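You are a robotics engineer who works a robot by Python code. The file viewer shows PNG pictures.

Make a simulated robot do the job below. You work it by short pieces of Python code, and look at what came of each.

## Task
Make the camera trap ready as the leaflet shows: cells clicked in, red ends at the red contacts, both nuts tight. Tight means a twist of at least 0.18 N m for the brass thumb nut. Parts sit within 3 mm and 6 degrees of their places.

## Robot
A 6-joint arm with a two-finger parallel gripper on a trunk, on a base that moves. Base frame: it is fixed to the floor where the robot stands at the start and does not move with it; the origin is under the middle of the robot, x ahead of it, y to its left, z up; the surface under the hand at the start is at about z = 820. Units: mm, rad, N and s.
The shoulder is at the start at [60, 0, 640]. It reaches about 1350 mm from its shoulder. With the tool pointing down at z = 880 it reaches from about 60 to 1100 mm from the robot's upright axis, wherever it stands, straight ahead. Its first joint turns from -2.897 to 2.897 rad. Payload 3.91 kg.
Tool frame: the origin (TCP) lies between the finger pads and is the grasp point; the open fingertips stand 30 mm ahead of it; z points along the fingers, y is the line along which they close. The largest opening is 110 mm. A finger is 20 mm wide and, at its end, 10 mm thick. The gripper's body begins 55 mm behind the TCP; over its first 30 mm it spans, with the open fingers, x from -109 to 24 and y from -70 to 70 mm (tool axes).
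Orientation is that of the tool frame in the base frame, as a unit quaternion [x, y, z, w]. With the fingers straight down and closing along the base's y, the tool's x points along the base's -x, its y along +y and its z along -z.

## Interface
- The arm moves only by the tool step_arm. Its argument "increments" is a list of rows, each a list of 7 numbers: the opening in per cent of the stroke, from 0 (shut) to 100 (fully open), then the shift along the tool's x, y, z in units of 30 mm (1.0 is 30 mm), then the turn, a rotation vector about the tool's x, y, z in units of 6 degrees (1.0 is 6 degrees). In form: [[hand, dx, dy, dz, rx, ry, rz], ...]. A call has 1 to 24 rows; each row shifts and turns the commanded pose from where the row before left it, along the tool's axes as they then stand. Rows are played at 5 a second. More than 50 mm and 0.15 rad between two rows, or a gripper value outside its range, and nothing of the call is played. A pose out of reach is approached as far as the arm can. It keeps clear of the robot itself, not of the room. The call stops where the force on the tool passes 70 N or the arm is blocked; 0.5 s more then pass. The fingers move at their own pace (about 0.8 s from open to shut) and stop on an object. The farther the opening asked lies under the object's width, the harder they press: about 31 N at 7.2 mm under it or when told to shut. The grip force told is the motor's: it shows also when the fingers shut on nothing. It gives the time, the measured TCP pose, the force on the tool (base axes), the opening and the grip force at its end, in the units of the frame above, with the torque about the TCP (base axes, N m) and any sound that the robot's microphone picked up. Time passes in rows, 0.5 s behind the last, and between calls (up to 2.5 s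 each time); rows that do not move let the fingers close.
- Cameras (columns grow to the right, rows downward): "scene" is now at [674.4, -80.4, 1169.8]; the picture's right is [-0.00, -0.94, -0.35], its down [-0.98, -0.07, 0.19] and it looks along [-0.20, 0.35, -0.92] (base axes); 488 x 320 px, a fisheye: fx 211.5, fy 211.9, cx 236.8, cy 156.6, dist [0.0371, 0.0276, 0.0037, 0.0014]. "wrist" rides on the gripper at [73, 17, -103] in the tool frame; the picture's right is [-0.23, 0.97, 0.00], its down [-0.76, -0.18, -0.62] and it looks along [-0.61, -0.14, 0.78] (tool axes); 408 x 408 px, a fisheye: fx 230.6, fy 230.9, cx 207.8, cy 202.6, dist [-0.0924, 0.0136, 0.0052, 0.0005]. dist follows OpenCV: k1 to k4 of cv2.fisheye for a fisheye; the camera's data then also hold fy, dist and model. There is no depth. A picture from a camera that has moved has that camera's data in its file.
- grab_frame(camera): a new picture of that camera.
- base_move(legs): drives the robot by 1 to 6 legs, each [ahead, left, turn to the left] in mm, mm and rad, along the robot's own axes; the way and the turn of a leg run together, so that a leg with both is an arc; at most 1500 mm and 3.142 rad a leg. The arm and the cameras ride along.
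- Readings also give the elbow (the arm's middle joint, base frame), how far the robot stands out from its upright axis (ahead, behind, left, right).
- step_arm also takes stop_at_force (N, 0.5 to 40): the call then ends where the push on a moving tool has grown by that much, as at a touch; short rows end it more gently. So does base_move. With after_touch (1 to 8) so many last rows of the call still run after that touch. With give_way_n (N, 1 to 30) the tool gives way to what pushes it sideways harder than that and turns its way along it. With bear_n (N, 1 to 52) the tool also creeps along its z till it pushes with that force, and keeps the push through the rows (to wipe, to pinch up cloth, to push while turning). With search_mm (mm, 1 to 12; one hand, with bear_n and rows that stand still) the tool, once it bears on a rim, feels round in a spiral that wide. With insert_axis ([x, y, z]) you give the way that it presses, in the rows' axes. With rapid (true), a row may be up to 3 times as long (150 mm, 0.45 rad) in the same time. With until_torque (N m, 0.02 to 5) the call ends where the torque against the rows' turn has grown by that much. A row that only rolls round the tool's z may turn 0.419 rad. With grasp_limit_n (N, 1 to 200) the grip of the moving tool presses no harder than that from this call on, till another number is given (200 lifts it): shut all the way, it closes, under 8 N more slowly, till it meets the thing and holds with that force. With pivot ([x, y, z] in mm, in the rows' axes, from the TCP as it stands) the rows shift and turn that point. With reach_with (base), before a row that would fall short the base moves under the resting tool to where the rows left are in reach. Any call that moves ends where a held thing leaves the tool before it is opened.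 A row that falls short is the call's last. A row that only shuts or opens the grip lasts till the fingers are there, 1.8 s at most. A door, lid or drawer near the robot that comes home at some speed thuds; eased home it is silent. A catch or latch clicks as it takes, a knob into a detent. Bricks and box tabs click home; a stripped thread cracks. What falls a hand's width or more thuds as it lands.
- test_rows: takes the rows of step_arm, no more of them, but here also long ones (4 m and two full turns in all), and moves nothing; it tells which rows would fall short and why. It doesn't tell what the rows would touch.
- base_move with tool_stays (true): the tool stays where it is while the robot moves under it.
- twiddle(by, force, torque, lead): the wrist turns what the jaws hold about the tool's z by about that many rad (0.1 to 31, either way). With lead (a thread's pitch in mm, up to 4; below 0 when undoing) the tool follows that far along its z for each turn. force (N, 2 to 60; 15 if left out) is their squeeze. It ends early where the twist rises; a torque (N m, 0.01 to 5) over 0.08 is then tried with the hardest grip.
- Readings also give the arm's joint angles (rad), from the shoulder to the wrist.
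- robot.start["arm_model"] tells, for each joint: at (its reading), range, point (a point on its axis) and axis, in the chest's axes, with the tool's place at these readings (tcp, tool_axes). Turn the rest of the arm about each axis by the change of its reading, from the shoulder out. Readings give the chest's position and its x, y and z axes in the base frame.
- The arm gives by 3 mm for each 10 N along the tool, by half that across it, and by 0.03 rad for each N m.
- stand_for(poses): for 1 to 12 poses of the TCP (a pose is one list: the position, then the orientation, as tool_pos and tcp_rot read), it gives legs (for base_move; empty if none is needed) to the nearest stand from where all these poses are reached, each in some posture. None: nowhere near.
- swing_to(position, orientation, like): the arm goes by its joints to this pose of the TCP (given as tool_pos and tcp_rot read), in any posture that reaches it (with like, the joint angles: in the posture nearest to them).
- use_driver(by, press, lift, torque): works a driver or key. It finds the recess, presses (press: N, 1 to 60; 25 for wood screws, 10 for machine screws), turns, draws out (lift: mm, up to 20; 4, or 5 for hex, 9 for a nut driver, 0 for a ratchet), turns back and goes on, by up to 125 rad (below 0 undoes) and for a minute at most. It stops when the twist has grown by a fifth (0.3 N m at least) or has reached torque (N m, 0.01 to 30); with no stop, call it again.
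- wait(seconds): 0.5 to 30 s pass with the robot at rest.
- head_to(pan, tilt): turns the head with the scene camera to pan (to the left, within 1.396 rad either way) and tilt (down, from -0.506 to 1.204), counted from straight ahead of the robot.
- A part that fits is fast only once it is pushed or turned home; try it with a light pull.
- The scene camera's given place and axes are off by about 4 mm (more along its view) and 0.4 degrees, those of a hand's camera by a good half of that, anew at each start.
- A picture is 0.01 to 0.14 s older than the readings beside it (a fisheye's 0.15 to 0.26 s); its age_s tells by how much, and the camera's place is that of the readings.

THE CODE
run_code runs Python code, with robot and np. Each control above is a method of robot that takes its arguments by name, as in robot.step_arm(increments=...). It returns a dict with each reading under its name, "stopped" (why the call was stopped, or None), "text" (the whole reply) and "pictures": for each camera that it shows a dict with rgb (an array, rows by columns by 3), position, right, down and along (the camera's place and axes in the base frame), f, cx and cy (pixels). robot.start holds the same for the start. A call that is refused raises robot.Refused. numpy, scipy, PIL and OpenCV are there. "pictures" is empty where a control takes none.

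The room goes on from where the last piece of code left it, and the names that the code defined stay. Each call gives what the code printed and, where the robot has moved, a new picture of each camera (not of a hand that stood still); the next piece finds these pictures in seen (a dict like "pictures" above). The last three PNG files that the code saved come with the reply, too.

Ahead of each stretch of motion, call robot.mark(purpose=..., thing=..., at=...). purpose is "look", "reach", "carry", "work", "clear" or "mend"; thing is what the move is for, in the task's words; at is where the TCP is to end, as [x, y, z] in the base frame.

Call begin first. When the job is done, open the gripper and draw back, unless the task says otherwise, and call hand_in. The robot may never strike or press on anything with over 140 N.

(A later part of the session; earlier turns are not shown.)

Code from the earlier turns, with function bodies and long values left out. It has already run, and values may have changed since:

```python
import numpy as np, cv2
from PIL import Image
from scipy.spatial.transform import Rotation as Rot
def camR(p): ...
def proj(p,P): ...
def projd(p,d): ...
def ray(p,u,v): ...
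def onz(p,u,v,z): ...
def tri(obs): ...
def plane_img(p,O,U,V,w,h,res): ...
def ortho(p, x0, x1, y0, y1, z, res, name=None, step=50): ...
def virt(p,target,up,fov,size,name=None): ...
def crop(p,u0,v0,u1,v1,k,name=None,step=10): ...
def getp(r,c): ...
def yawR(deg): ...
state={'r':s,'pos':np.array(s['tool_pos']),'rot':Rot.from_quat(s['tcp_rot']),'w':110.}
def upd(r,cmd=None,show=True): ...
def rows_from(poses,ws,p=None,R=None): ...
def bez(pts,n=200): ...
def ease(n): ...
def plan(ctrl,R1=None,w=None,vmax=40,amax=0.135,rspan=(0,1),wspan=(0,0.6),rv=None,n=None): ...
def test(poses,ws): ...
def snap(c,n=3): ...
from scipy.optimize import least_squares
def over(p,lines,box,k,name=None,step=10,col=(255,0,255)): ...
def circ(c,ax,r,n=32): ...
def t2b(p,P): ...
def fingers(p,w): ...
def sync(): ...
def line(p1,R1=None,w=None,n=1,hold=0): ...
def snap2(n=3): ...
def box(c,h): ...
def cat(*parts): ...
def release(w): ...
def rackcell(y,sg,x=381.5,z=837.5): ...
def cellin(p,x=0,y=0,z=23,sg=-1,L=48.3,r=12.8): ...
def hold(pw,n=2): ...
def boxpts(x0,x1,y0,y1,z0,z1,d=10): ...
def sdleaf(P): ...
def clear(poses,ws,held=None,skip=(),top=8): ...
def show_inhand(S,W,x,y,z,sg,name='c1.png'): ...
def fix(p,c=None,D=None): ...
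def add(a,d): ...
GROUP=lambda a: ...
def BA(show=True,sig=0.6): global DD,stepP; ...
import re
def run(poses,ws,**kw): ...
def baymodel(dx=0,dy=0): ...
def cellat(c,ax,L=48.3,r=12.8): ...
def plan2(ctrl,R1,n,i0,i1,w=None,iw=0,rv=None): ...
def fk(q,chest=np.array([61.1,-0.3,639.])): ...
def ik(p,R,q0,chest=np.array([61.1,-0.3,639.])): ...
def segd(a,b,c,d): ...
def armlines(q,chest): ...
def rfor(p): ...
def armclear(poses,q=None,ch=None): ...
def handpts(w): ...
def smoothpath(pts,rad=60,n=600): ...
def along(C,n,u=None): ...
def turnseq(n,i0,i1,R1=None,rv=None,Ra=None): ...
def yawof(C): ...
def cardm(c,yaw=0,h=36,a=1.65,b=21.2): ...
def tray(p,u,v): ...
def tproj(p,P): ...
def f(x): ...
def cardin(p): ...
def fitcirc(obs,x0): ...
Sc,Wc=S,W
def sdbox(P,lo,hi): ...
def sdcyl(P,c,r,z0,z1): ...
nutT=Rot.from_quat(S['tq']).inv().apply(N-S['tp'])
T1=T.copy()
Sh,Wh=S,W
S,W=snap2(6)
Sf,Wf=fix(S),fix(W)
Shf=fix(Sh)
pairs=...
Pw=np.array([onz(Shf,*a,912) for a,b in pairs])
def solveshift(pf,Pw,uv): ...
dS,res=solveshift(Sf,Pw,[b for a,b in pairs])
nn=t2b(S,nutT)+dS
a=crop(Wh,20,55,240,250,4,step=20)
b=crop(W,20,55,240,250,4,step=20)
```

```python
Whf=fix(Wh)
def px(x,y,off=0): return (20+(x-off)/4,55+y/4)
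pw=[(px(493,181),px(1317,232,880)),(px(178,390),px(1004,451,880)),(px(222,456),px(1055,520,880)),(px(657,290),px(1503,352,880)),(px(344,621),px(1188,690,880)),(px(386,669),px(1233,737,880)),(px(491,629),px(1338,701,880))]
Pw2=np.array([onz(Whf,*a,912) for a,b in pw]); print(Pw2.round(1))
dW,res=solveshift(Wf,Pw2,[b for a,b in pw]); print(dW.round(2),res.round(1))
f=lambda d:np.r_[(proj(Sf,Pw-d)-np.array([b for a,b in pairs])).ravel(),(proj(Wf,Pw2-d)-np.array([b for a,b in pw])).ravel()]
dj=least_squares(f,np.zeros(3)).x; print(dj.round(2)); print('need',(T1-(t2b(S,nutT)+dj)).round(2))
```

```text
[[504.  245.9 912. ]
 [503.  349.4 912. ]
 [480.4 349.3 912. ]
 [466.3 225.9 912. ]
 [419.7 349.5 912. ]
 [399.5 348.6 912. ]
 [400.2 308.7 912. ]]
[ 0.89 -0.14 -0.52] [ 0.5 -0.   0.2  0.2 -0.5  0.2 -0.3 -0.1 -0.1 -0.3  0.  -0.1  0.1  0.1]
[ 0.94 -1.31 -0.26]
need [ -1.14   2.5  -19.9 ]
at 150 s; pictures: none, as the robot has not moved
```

```python
def fit6(obs,tp):
    # obs: list of (fixed cam, world pts, uv); finds true tool offset (d, rotvec about TCP)
    def f(x):
        Q=Rot.from_rotvec(x[3:]/200)
        return np.r_[np.concatenate([(proj(c,Q.inv().apply(P-tp-x[:3])+tp)-np.array(uv)).ravel() for c,P,uv in obs]),x[3:]*0.15]
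    s=least_squares(f,np.zeros(6)); return s.x[:3],Rot.from_rotvec(s.x[3:]/200),s.fun
d6,Q6,res=fit6([(Sf,Pw,[b for a,b in pairs]),(Wf,Pw2,[b for a,b in pw])],S['tp'])
print(d6.round(2),np.degrees(Q6.as_rotvec()).round(2),res.round(1))
nb=Q6.apply(t2b(S,nutT+[0,0,11])-S['tp'])+S['tp']+d6; print('need',(T1-nb).round(2))
```

```text
[-0.07 -1.35  0.15] [ 0.01 -0.97 -0.09] [-0.2  0.  -0.4 -0.   0.  -0.3 -0.3 -0.2 -0.7 -0.1 -0.6 -0.  -0.3  0.2
  0.4  0.  -0.5  0.1 -1.5  0.  -0.7 -0.  -0.6  0.4 -0.7  0.5  0.  -0.5
 -0. ]
need [-0.71  2.56 -9.3 ]
at 150 s; pictures: none, as the robot has not moved
```

```python
g=state['pos']+np.array([-0.9,2.3,0])
ps=[(g+[0,0,-z],state['rot']) for z in (2,4,6,8,10,12,14,16,18,20,22)]
r=run(ps,[0]*len(ps),stop_at_force=4)
S,W=snap2(6); Sf,Wf=fix(S),fix(W)
a=crop(S,200,0,460,240,4,step=20); b=crop(W,20,55,240,295,4,step=20)
Image.fromarray(np.hstack([a,b])).save('z.png')
```

```text
t 152.1 pos [448.7, 210.0, 960.0] ypr [ 1.7002e+02  3.4000e-01 -3.0000e-02] F [1.2, 2.3, -1.6] T [0.07, -0.06, 0.03] w 26.3 g 30.7 stop: stopped in row 6: the force on the tool changed by as much as was asked; the commanded pose now lies on the row's line, as far along as the tool got
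   > joints allow a turn about the tool's z of: [5.411, -0.524]
   > stopped in row 6: the force on the tool changed by as much as was asked; the commanded pose now lies on the row's line, as far along as the tool got
tool est [449.  208.8 958.9] dev [[-0.5, -1.1, -1.1], [-0.2, -0.6, 0.5], [0.7, 1.7, 0.6]] cmd [451.4 209.9 960. ]
at 152 s; pictures: scene, wrist, z.png
```

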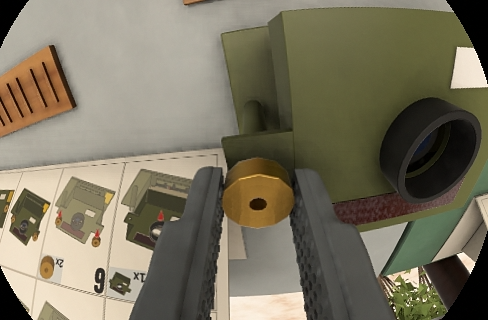

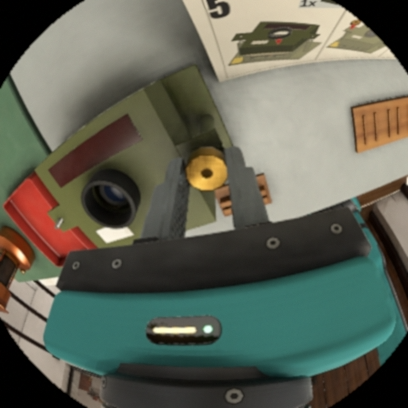

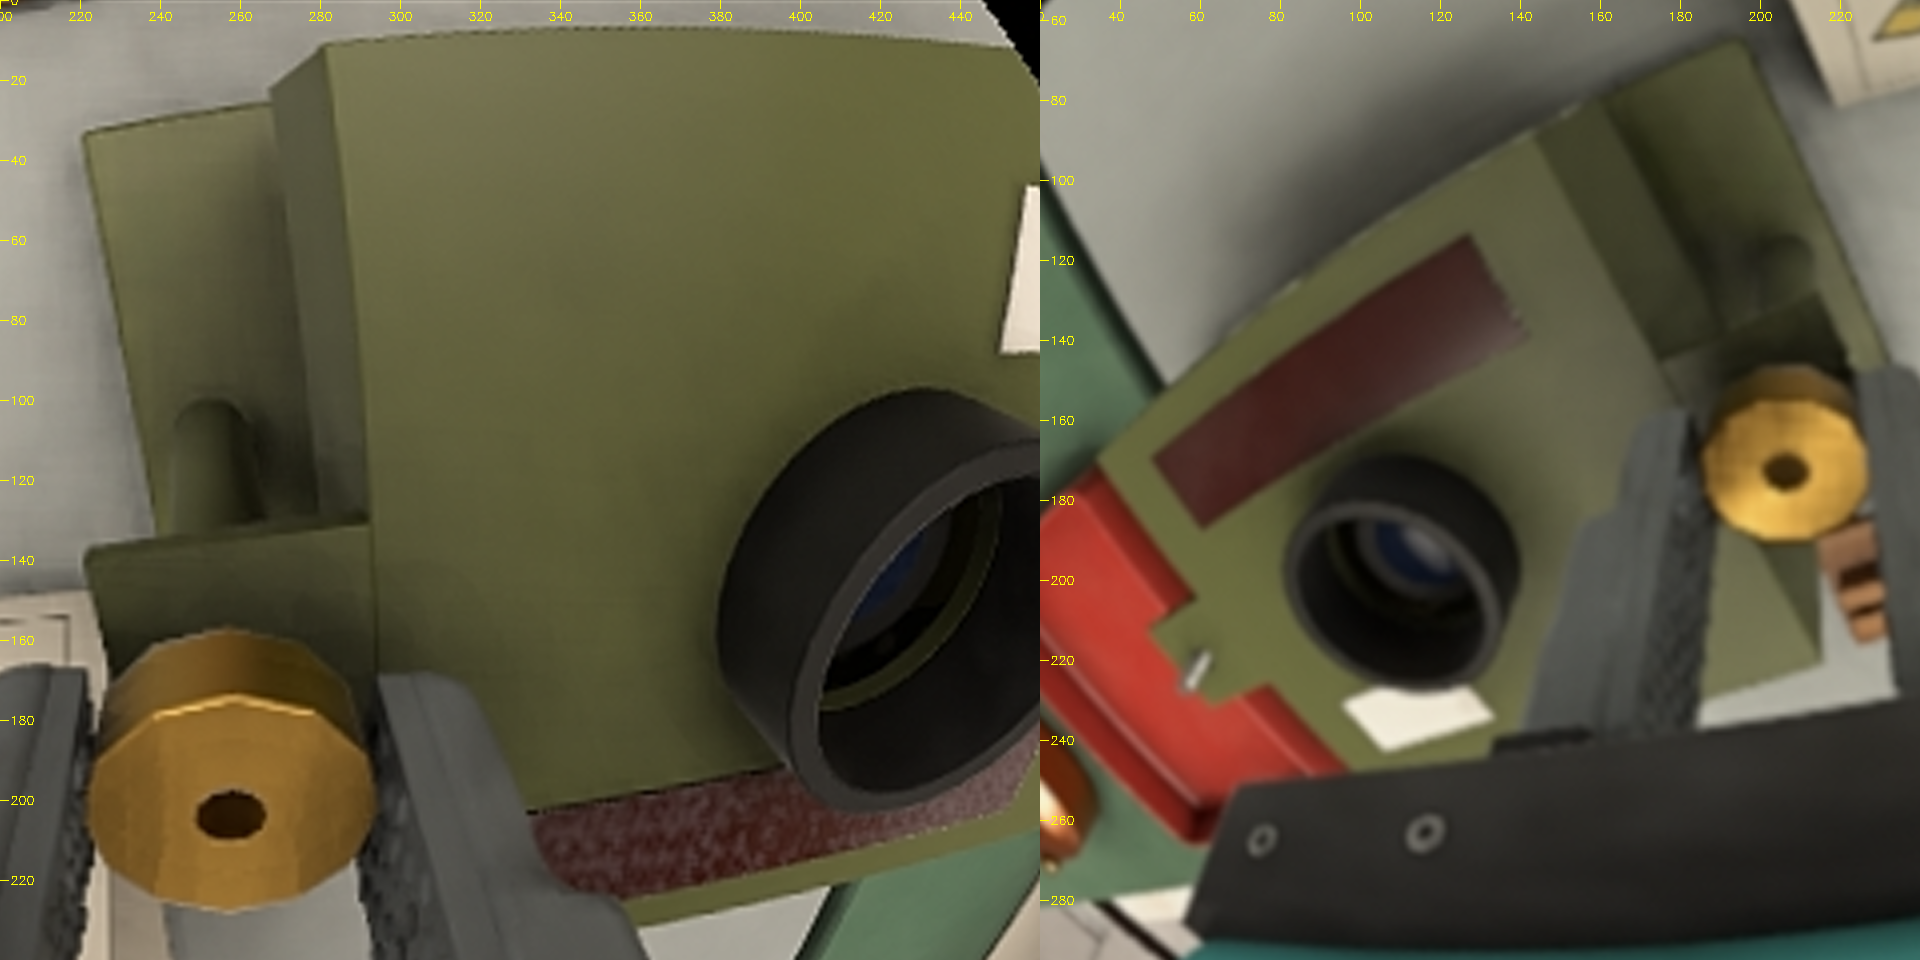

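```python
uvS=[(221.0,139.3),(292.3,130.8),(281.5,10.7),(456.4,46.3),(449.8,88.2)]
def px(x,y,off=0): return (20+(x-off)/4,55+y/4)
uvW=[px(*a,1040) for a in [(1470,233),(1150,459),(1203,531),(1660,361),(1341,705),(1388,753),(1496,716)]]
d6,Q6,res=fit6([(Sf,Pw[:5],uvS),(Wf,Pw2,uvW)],S['tp'])
print(d6.round(2),np.degrees(Q6.as_rotvec()).round(2),res.round(1))
nb=Q6.apply(t2b(S,nutT+[0,0,11])-S['tp'])+S['tp']+d6; print('need',(T1-nb).round(2))
print(solveshift(Sf,Pw[:5],uvS)[0].round(2), (T1-t2b(S,nutT+[0,0,11])).round(2))
print(robot.grab_frame(camera='scene')['text'])
```

```text
[ 0.83 -0.79 -0.57] [-0.06 -0.65  0.05] [ 0.   0.2 -0.8  0.1  0.3 -0.  -0.4  0.2 -0.6 -0.3  0.   0.6  0.6  0.4
 -0.3  0.2 -0.2 -0.1 -0.5 -0.  -0.6  0.2 -0.9  0.9 -0.  -0.3  0. ]
need [ 0.14  0.6  -1.85]
[ 1.42 -0.96 -1.22] [ 1.32 -0.22 -2.43]
taken
at 152 s; pictures: none, as the robot has not moved
```

```python
robot.mark(purpose="work",thing="brass thumb nut (first)",at=[449,210,946])
rows=[[0,0,0,0,0,0,0]]*2+[[0,0,0,0,0,0,3.0]]*5+[[0,0,0,0,0,0,0]]*2
r=robot.step_arm(increments=rows,bear_n=5)
upd(r)
S,W=snap2(6); Sf,Wf=fix(S),fix(W)
Image.fromarray(cv2.resize(S['rgb'],None,fx=3,fy=3,interpolation=cv2.INTER_CUBIC)).save('s.png')
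Image.fromarray(cv2.resize(W['rgb'],None,fx=3,fy=3,interpolation=cv2.INTER_CUBIC)).save('w.png')
```

```text
t 154.4 pos [448.8, 210.2, 953.2] ypr [ 8.002e+01  7.000e-02 -9.000e-02] F [1.4, 2.7, 5.6] T [0.07, -0.07, -0.01] w 26.3 g 31.3 stop: None
   > mean force: [0.6, 3.72, 3.72]
   > joints allow a turn about the tool's z of: [3.84, -2.094]
tool est [448.1 210.3 952.9] dev [[-0.0, -0.7, -0.3], [-0.2, -0.5, 0.8], [0.2, 1.2, -0.5]] cmd [448.8 210.2 953.2]
at 154 s; pictures: scene, wrist, s.png, w.png
```

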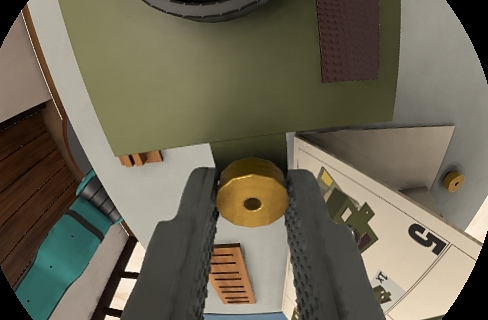

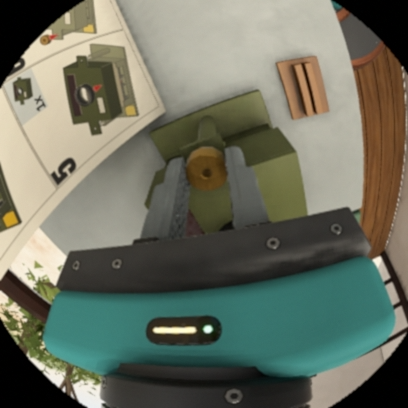

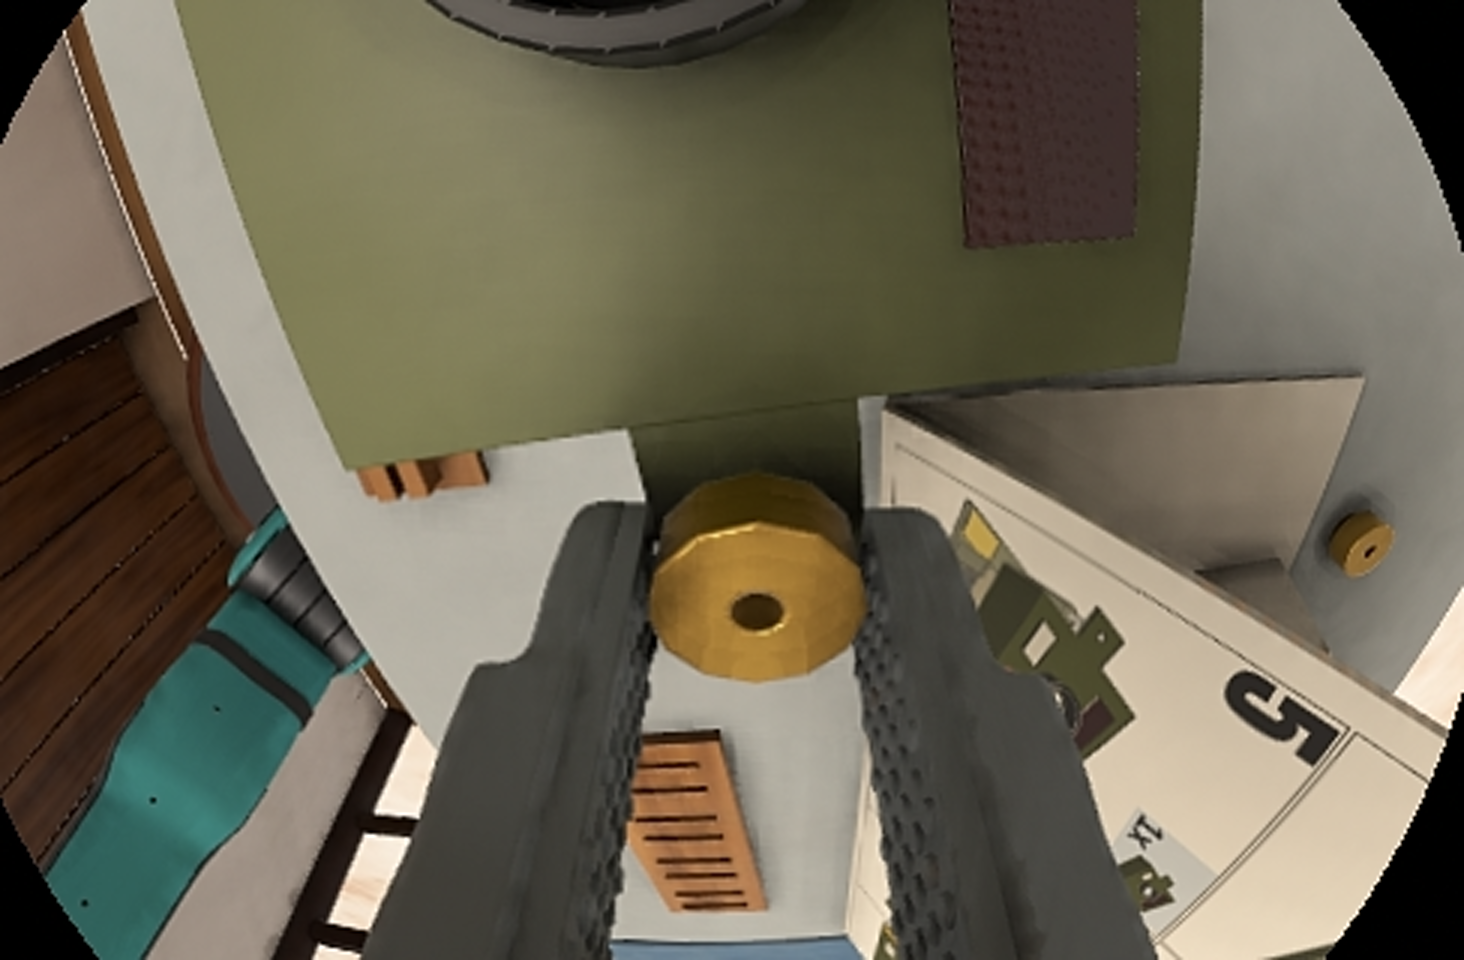

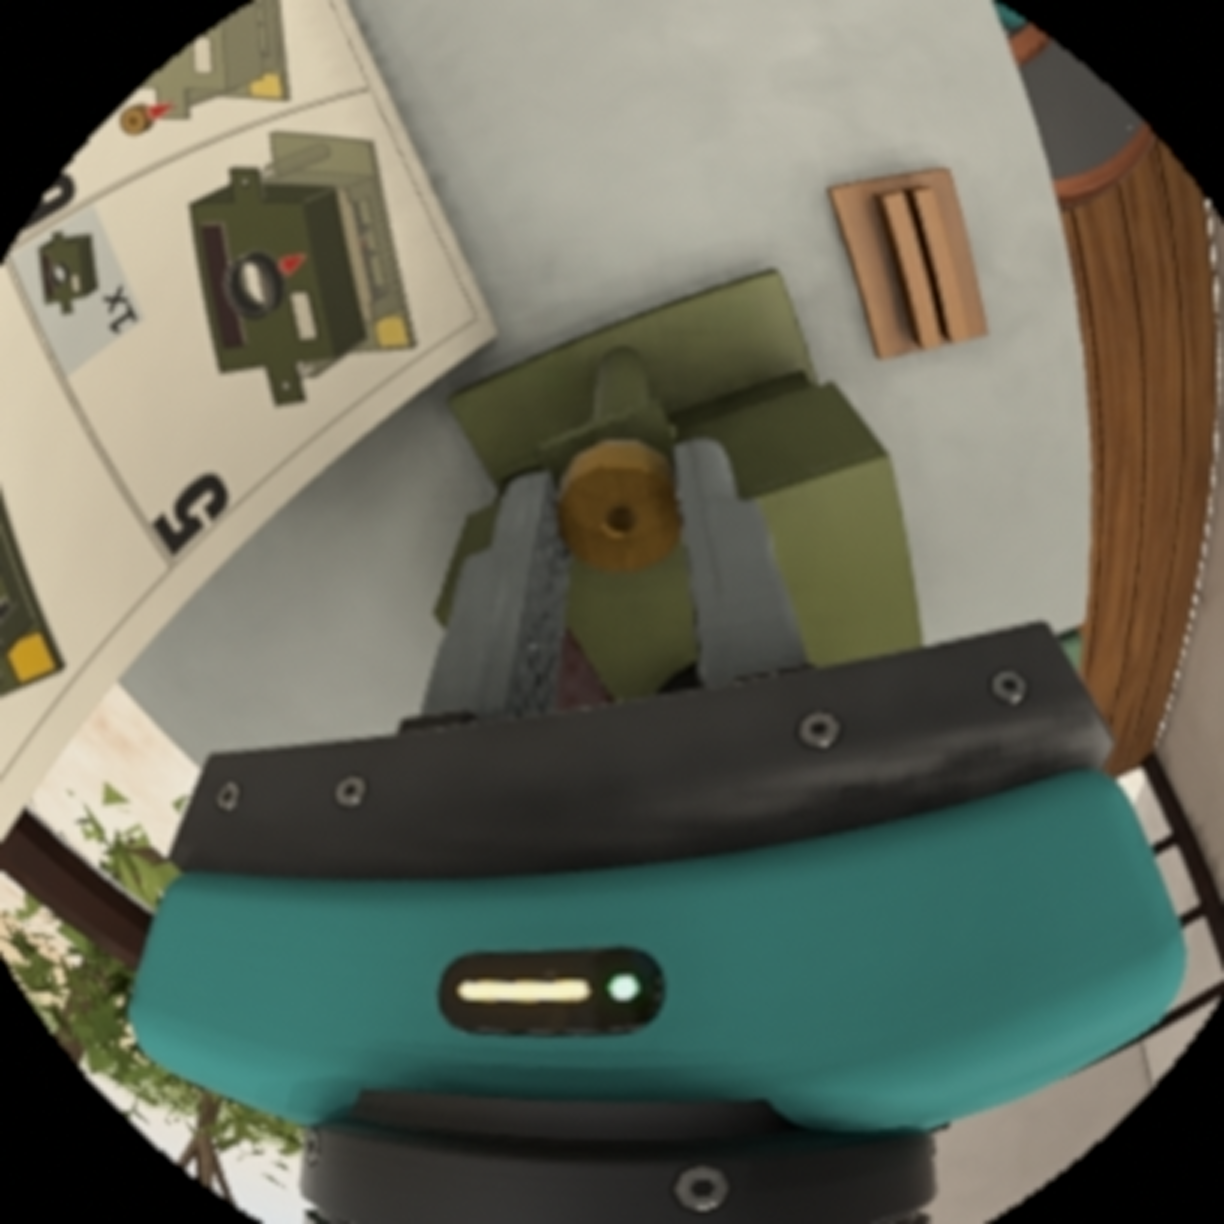

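```python
print(state['r']['head pan, tilt'])
Sa,Wa=S,W
r=robot.twiddle(by=12.6,force=15,torque=0.27,lead=1.25)
upd(r); state['w']=r['gripper_width']
print(r['text'])
S,W=snap2(6); Sf,Wf=fix(S),fix(W)
Image.fromarray(cv2.resize(S['rgb'],None,fx=3,fy=3,interpolation=cv2.INTER_CUBIC)).save('s.png')
Image.fromarray(cv2.resize(W['rgb'],None,fx=3,fy=3,interpolation=cv2.INTER_CUBIC)).save('w.png')
```

```text
[0.051, 0.543]
t 192.2 pos [448.9, 211.5, 951.5] ypr [-101.44    0.44    0.36] F [0.2, -0.5, 0.3] T [0.0, -0.03, -0.01] w 41.5 g 0.1 stop: None
   > mean force: [0.28, 0.11, -0.36]
   > fingers rolled: 12.601
   > strokes: 5
t: 192.2
tool_pos: [448.9, 211.5, 951.5]
tcp_rot: [0.774, 0.633, 0.005, 0.0]
wrist_force: [0.2, -0.5, 0.3]
mean force: [0.28, 0.11, -0.36]
wrist_torque: [0.0, -0.03, -0.01]
gripper_width: 41.5
grip_force: 0.1
joint angles: [-0.497, -0.258, 0.0, 2.037, 0.0, 1.353, 2.267]
elbow: [-34.3, -50.8, 1226.9]
robot x, y, heading: [2.0, 0.6, -0.001]
stands out: [509.0, 305.0, 306.0, 305.0]
chest position: [61.4, -0.5, 638.1]
chest axes: [[1.0, 0.0, -0.0017], [0.0, 1.0, -0.0004], [0.0017, 0.0004, 1.0]]
head pan, tilt: [0.051, 0.543]
fingers rolled: 12.601
strokes: 5
tool est [448.6 210.6 950.8] dev [[1.0, 0.1, -0.7], [-0.2, 0.3, 0.7], [-0.8, -0.4, 0.0]] cmd [448.9 211.5 951.5]
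at 192 s; pictures: scene, wrist, s.png, w.png
```

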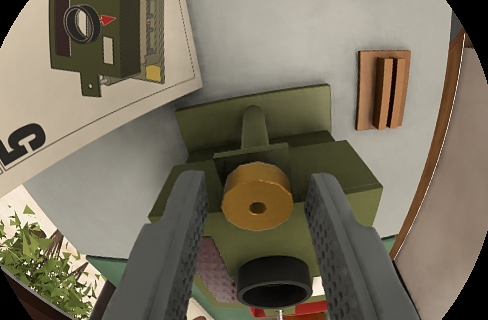

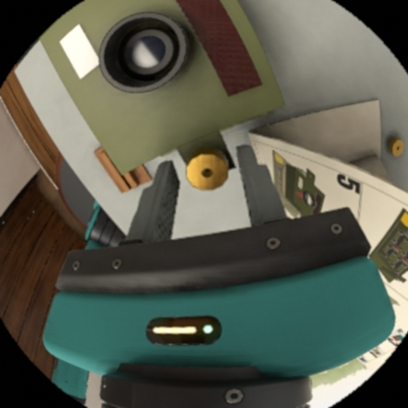

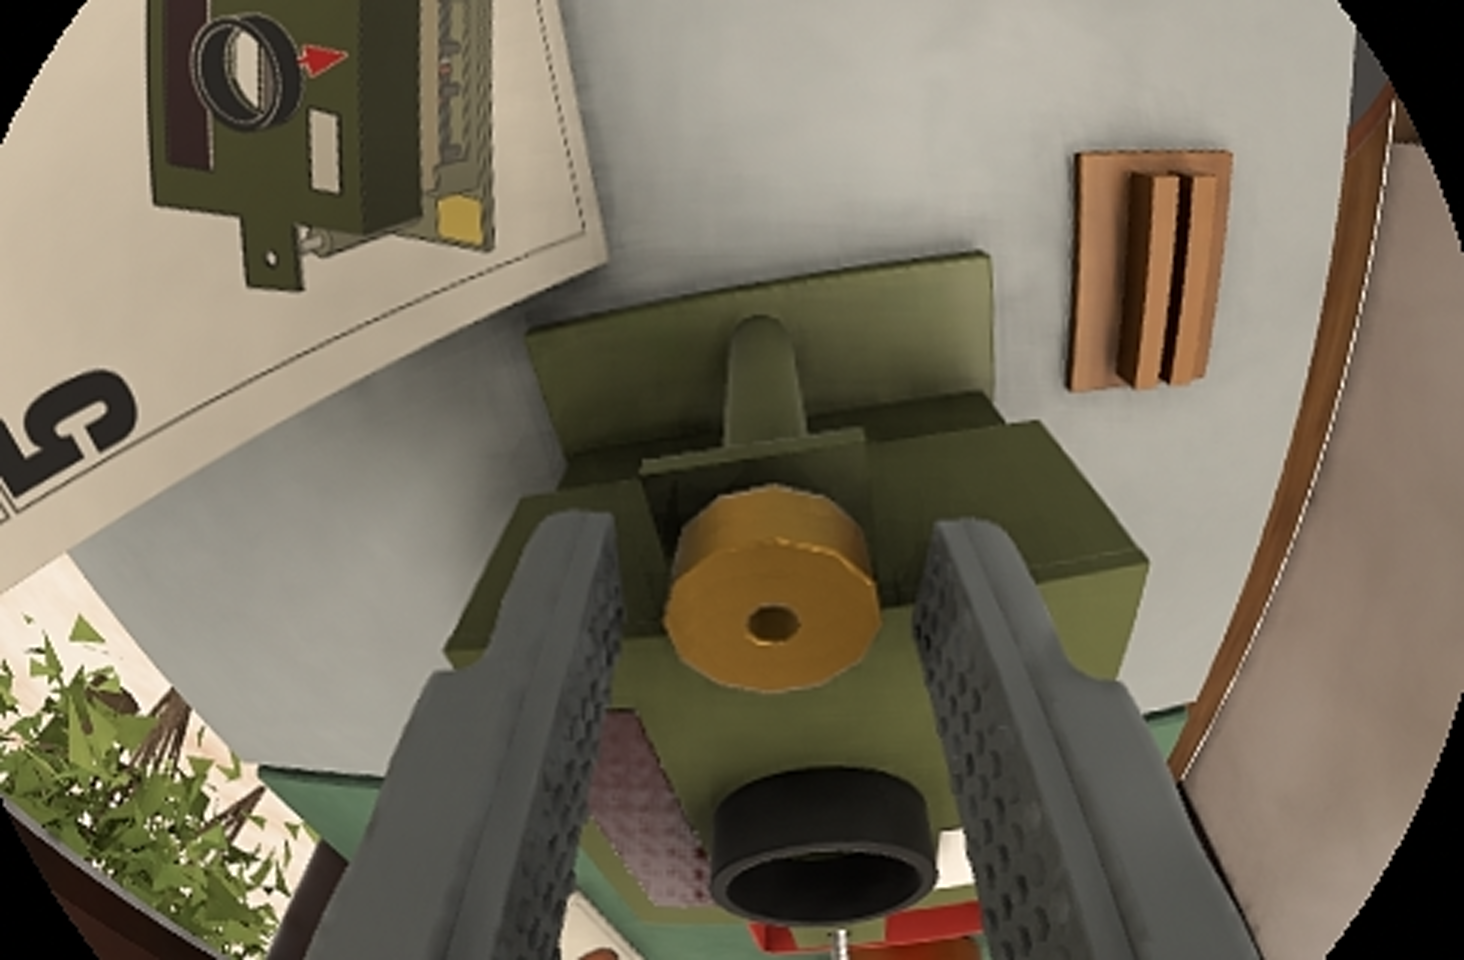

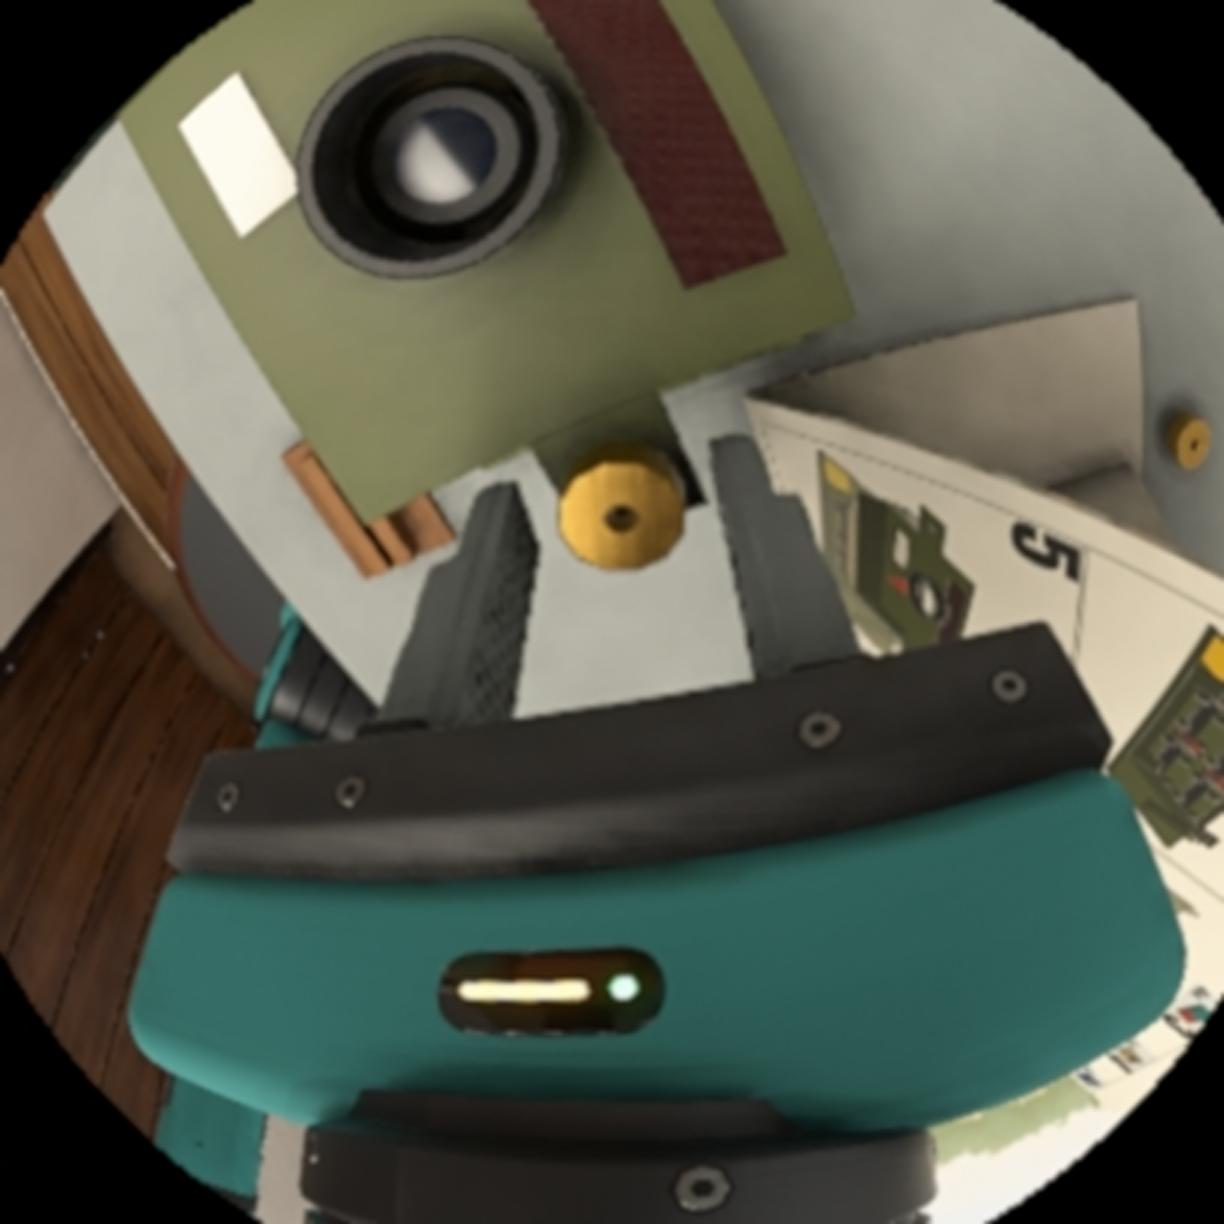

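```python
a=crop(S,190,135,330,245,7,step=10); b=crop(W,165,125,242,202,10,step=10)
Image.fromarray(np.hstack([a,b])).save('z.png')
for p in (Sh,Sa,S): print((Rot.from_quat(p['tq']).inv().as_matrix()@camR(p)).round(4).tolist())
```

```text
[[-0.0032, 0.8566, 0.5159], [-0.9988, -0.0282, 0.0407], [0.0494, -0.5152, 0.8556]]
[[-0.0, 0.8563, 0.5164], [-0.9987, -0.0261, 0.0433], [0.0505, -0.5158, 0.8553]]
[[-0.0004, 0.8568, 0.5156], [-0.9987, -0.0267, 0.0436], [0.0511, -0.515, 0.8557]]
at 192 s; pictures: z.png
```

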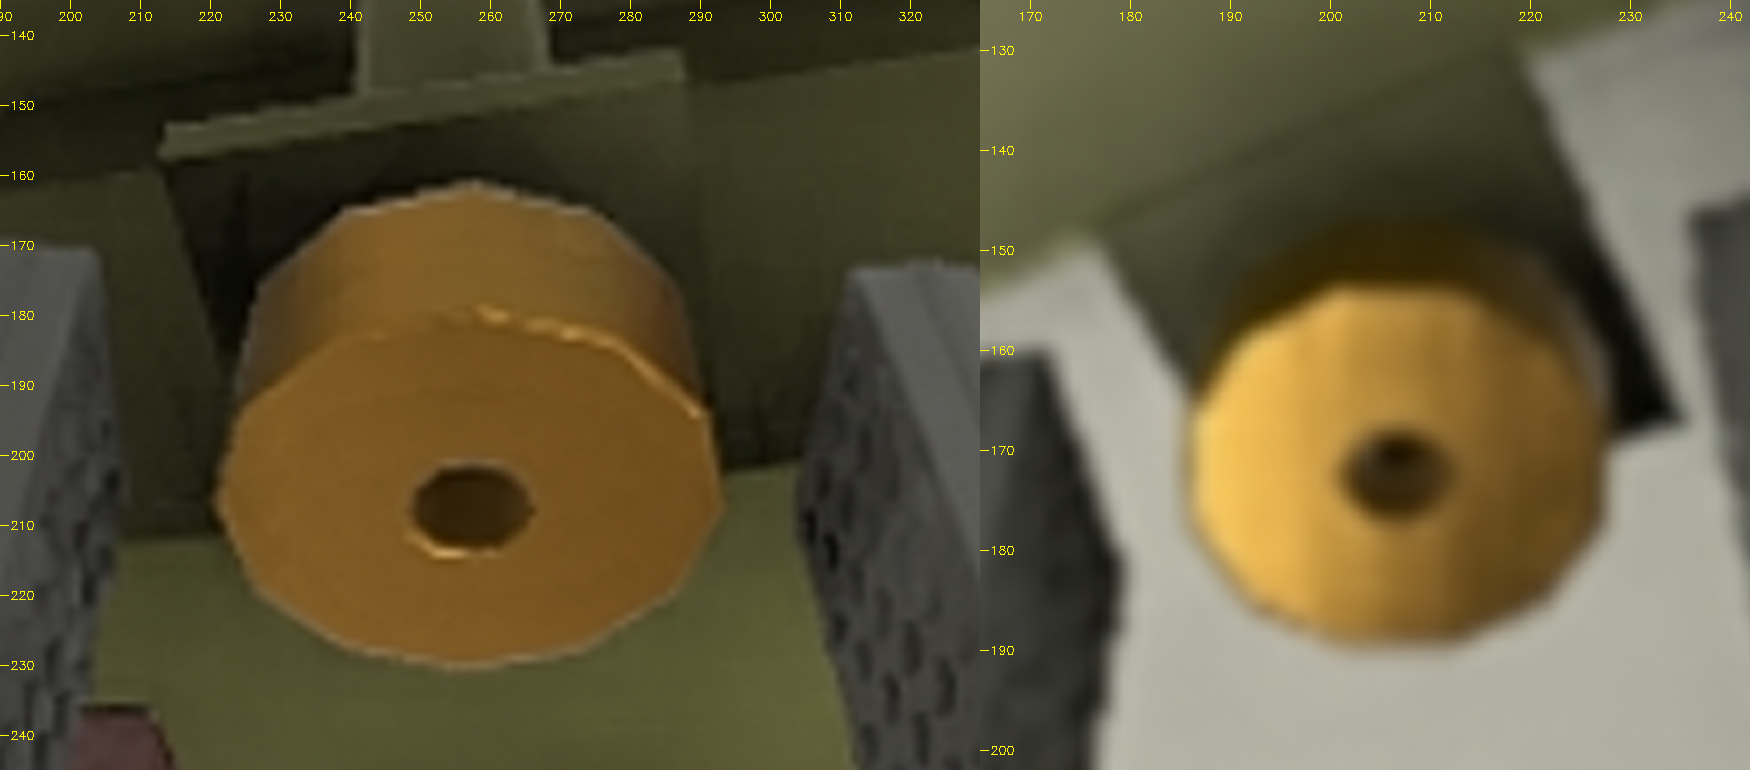

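```python
r=robot.twiddle(by=31,force=15,torque=0.27,lead=1.1)
upd(r); state['w']=r['gripper_width']
S,W=snap2(6); Sf,Wf=fix(S),fix(W)
a=crop(S,190,135,330,245,7,step=10); b=crop(W,165,125,242,202,10,step=10)
Image.fromarray(np.hstack([a,b])).save('z.png')
```

```text
t 266.9 pos [448.9, 211.0, 947.2] ypr [-85.22  -0.33   0.15] F [0.5, -0.9, 0.2] T [0.02, 0.03, 0.03] w 41.5 g 0.0 stop: the twist at the wrist rose to the torque asked for
   > mean force: [0.11, 0.12, 0.01]
   > fingers rolled: 18.5
   > strokes: 8
   > stopped: the twist at the wrist rose to the torque asked for
tool est [448.6 210.4 947.1] dev [[0.5, 0.4, -0.1], [0.1, 0.2, 1.4], [-0.7, -0.6, -1.3]] cmd [448.9 211.  947.2]
at 267 s; pictures: scene, wrist, z.png
```

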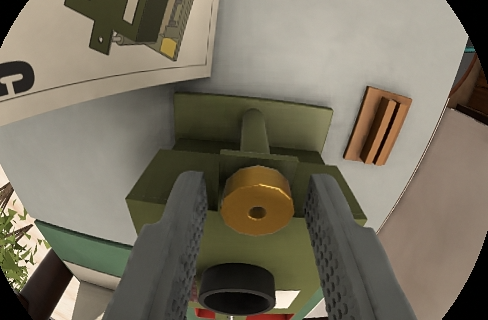

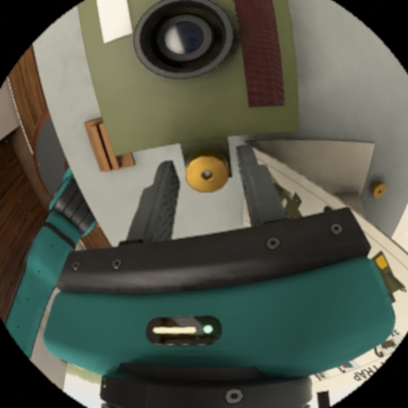

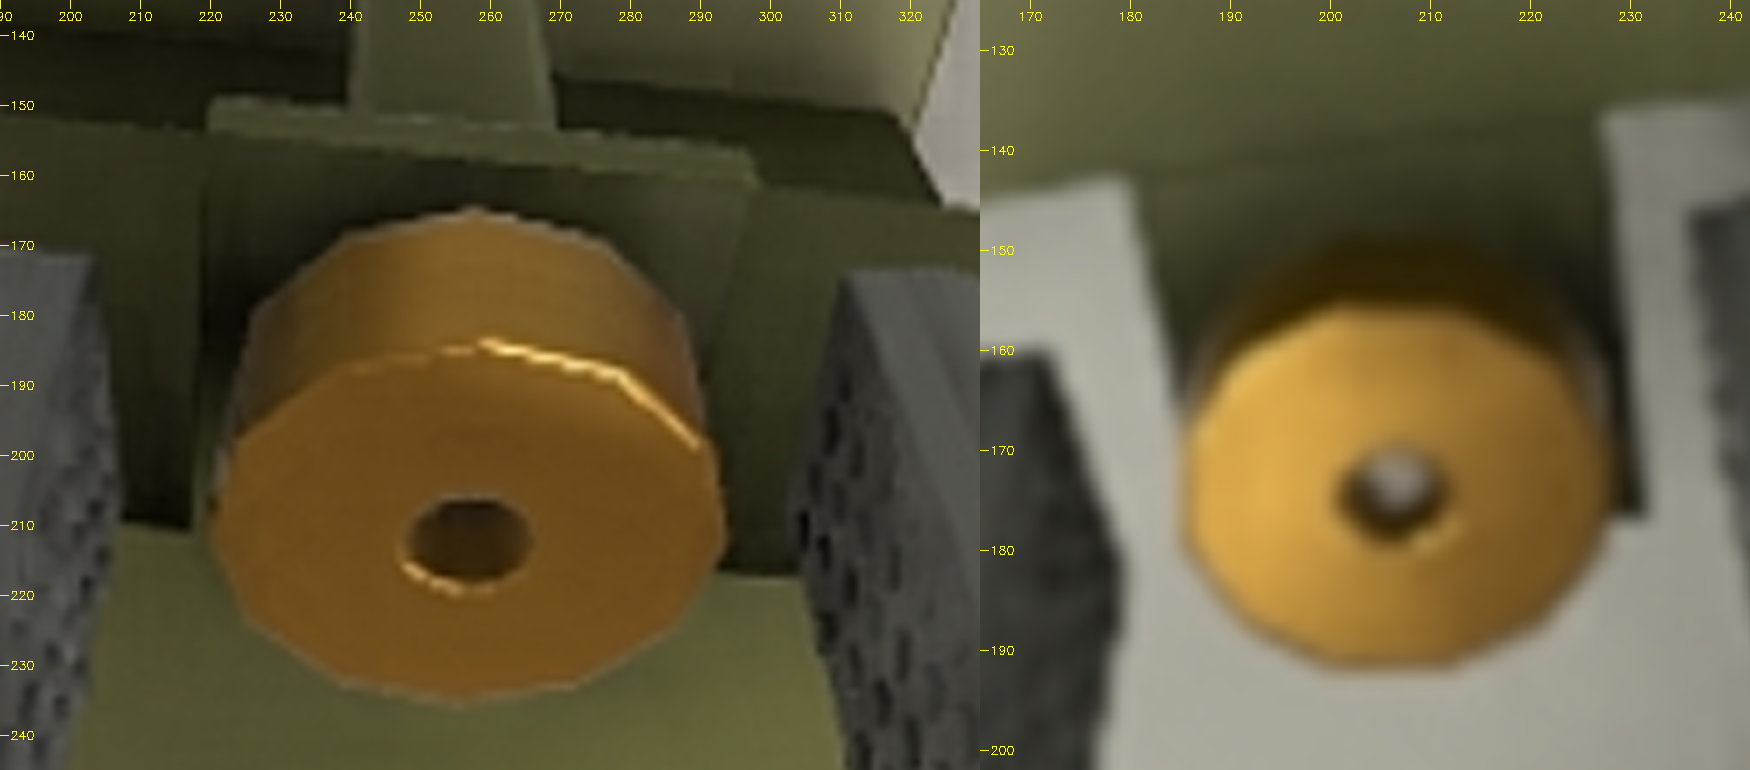

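```python
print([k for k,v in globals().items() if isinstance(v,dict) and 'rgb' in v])
def rect(p,z,x0,x1,y0,y1,res):
    xs=np.arange(x1,x0,-res); ys=np.arange(y1,y0,-res); X,Y=np.meshgrid(xs,ys,indexing='ij')
    P=np.stack([X.ravel(),Y.ravel(),np.full(X.size,z)],1); q=fix(p)
    uv=proj(q,P).reshape(X.shape+(2,)).astype(np.float32)
    im=cv2.remap(p['rgb'],uv[...,0],uv[...,1],cv2.INTER_LINEAR).copy()
    dd=(P-q['position']); dd/=np.linalg.norm(dd,axis=1)[:,None]; im[(dd@q['along']<0.1).reshape(X.shape)]=0
    st=500 if res>3 else 100
    for x in np.arange(np.ceil(x0/st)*st,x1,st):
        r_=int((x1-x)/res); cv2.line(im,(0,r_),(12,r_),(255,255,0),1); cv2.putText(im,'%d'%x,(14,r_+4),0,0.4,(255,255,0),1)
    for y in np.arange(np.ceil(y0/st)*st,y1,st):
        c=int((y1-y)/res); cv2.line(im,(c,0),(c,12),(255,255,0),1); cv2.putText(im,'%d'%y,(c-12,24),0,0.4,(255,255,0),1)
    return im
ims=[rect(p,0,-2500,500,-1500,2000,6) for p in (Sa,Wa,S,W,Wh,Wc)]
Image.fromarray(np.vstack([np.hstack(ims[:3]),np.hstack(ims[3:])])).save('floor.png')
ims=[rect(p,820,100,1000,0,1100,1.5) for p in (Wh,Wc,Sh,Sc)]
Image.fromarray(np.vstack([np.hstack(ims[:2]),np.hstack(ims[2:])])).save('top.png')
```

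```text
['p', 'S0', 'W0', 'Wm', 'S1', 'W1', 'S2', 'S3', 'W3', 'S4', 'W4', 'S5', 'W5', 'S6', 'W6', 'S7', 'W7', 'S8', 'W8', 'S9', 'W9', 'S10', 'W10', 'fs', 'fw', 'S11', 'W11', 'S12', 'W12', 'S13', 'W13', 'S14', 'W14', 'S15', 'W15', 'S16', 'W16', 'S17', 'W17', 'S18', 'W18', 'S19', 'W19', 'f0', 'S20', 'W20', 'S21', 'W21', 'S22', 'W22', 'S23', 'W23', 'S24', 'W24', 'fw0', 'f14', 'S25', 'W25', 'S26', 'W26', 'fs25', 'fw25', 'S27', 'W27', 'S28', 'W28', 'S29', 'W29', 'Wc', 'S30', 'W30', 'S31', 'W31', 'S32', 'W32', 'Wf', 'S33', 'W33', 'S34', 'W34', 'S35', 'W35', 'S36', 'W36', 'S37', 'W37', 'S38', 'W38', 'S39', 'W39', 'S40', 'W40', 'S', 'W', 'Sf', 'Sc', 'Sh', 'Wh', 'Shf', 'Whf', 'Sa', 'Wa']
at 267 s; pictures: floor.png, top.png
```

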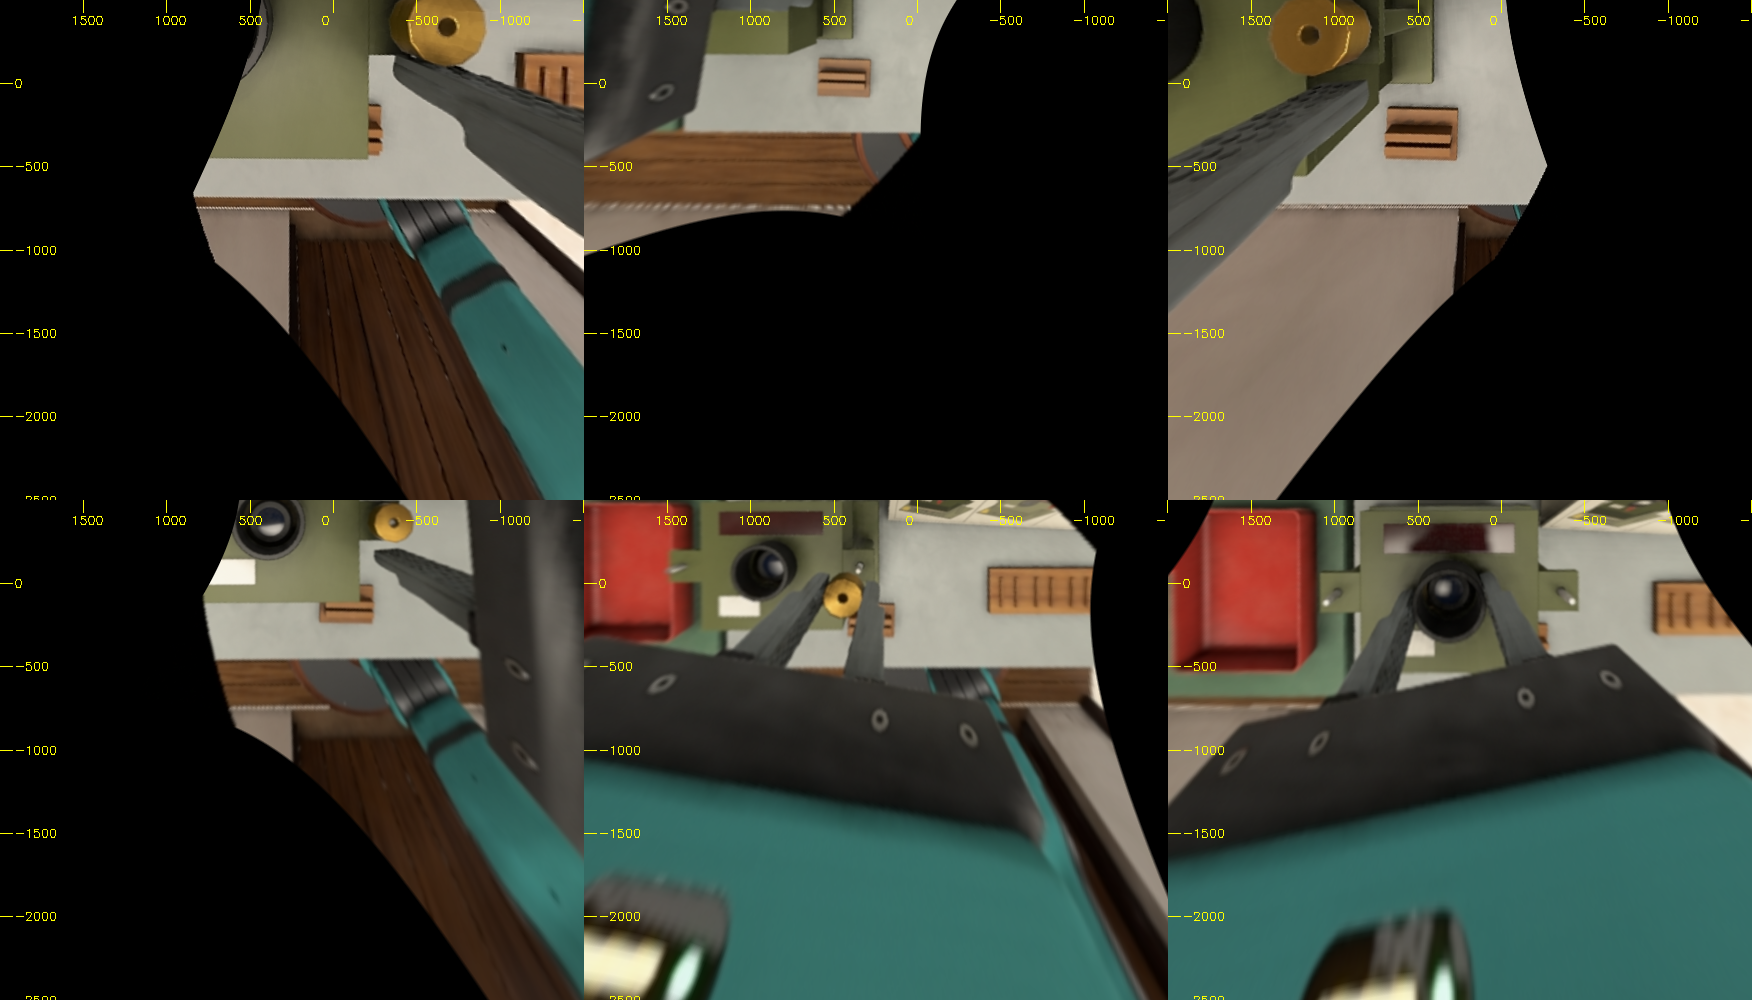

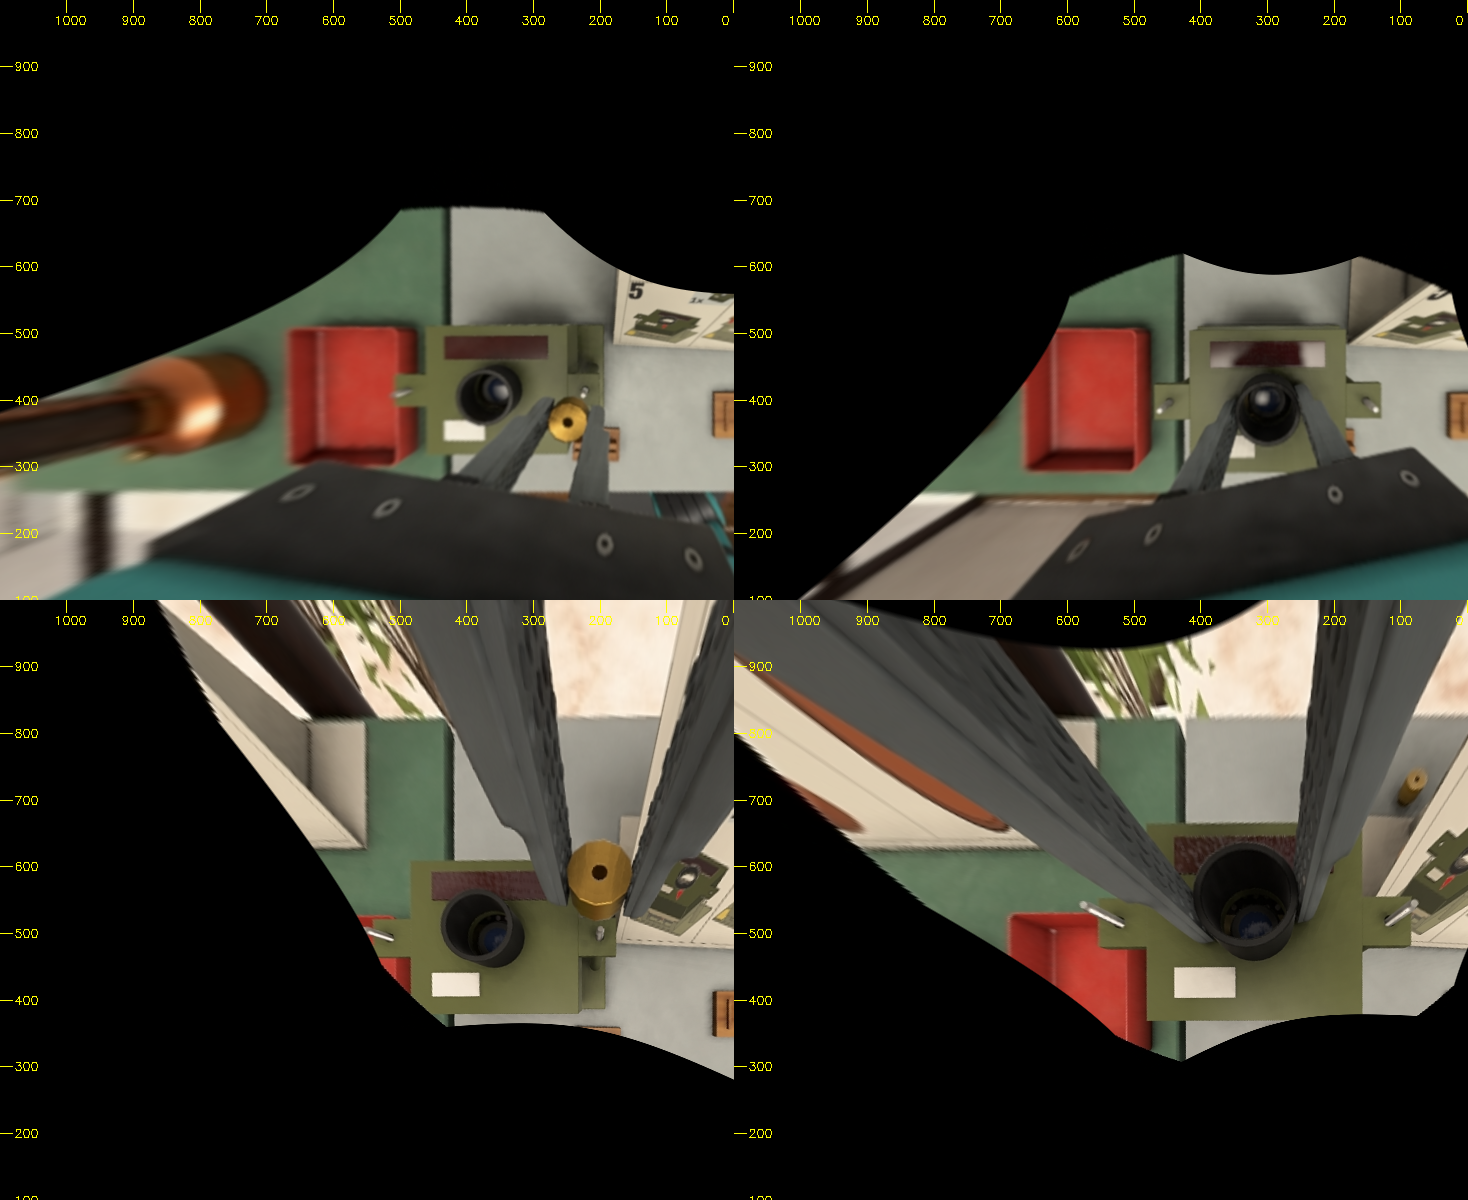

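```python
res=[]
for k,v in list(globals().items()):
    if isinstance(v,dict) and 'rgb' in v and re.match(r'^[SW]\d+$',k):
        try: q=fix(v)
        except Exception as e: continue
        c=q['position']; xf=c[0]+(257-c[0])*c[2]/(c[2]-820)
        for X in [(xf-30,600,0)]:
            uv=proj(q,np.array([X],float))[0]; h,w_=v['rgb'].shape[:2]
            ins=0<uv[0]<w_ and 0<uv[1]<(h if k[0]=='S' else 225)
            res.append((round(xf),k,ins,c.round().tolist()))
res.sort(reverse=True); print([r_ for r_ in res if r_[2]][:12]); print(res[:8])
best=[r_[1] for r_ in res if r_[2]][:6]
ims=[rect(globals()[k],0,-900,400,-400,1400,3.1) for k in best]
Image.fromarray(np.vstack([np.hstack(ims[:3]),np.hstack(ims[3:])])).save('floor.png')
```

```text
[(134, 'W1', np.True_, [300.0, 32.0, 1107.0]), (16, 'W34', np.True_, [312.0, 136.0, 1007.0]), (13, 'W32', np.True_, [312.0, 134.0, 1006.0]), (-25, 'W33', np.True_, [312.0, 136.0, 980.0]), (-245, 'W35', np.True_, [395.0, 193.0, 1045.0]), (-288, 'W36', np.True_, [392.0, 195.0, 1023.0]), (-290, 'W37', np.True_, [392.0, 195.0, 1023.0]), (-345, 'W29', np.True_, [430.0, 224.0, 1056.0]), (-392, 'S2', np.True_, [430.0, 17.0, 1038.0]), (-425, 'W31', np.True_, [431.0, 225.0, 1029.0]), (-426, 'W18', np.True_, [403.0, 198.0, 995.0]), (-428, 'W30', np.True_, [432.0, 226.0, 1030.0])]
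[(134, 'W1', np.True_, [300.0, 32.0, 1107.0]), (130, 'W12', np.False_, [277.0, -33.0, 947.0]), (38, 'W14', np.False_, [306.0, -26.0, 1005.0]), (16, 'W34', np.True_, [312.0, 136.0, 1007.0]), (13, 'W32', np.True_, [312.0, 134.0, 1006.0]), (-4, 'W13', np.False_, [305.0, -27.0, 969.0]), (-20, 'W17', np.False_, [307.0, -80.0, 968.0]), (-25, 'W33', np.True_, [312.0, 136.0, 980.0])]
at 267 s; pictures: floor.png
```

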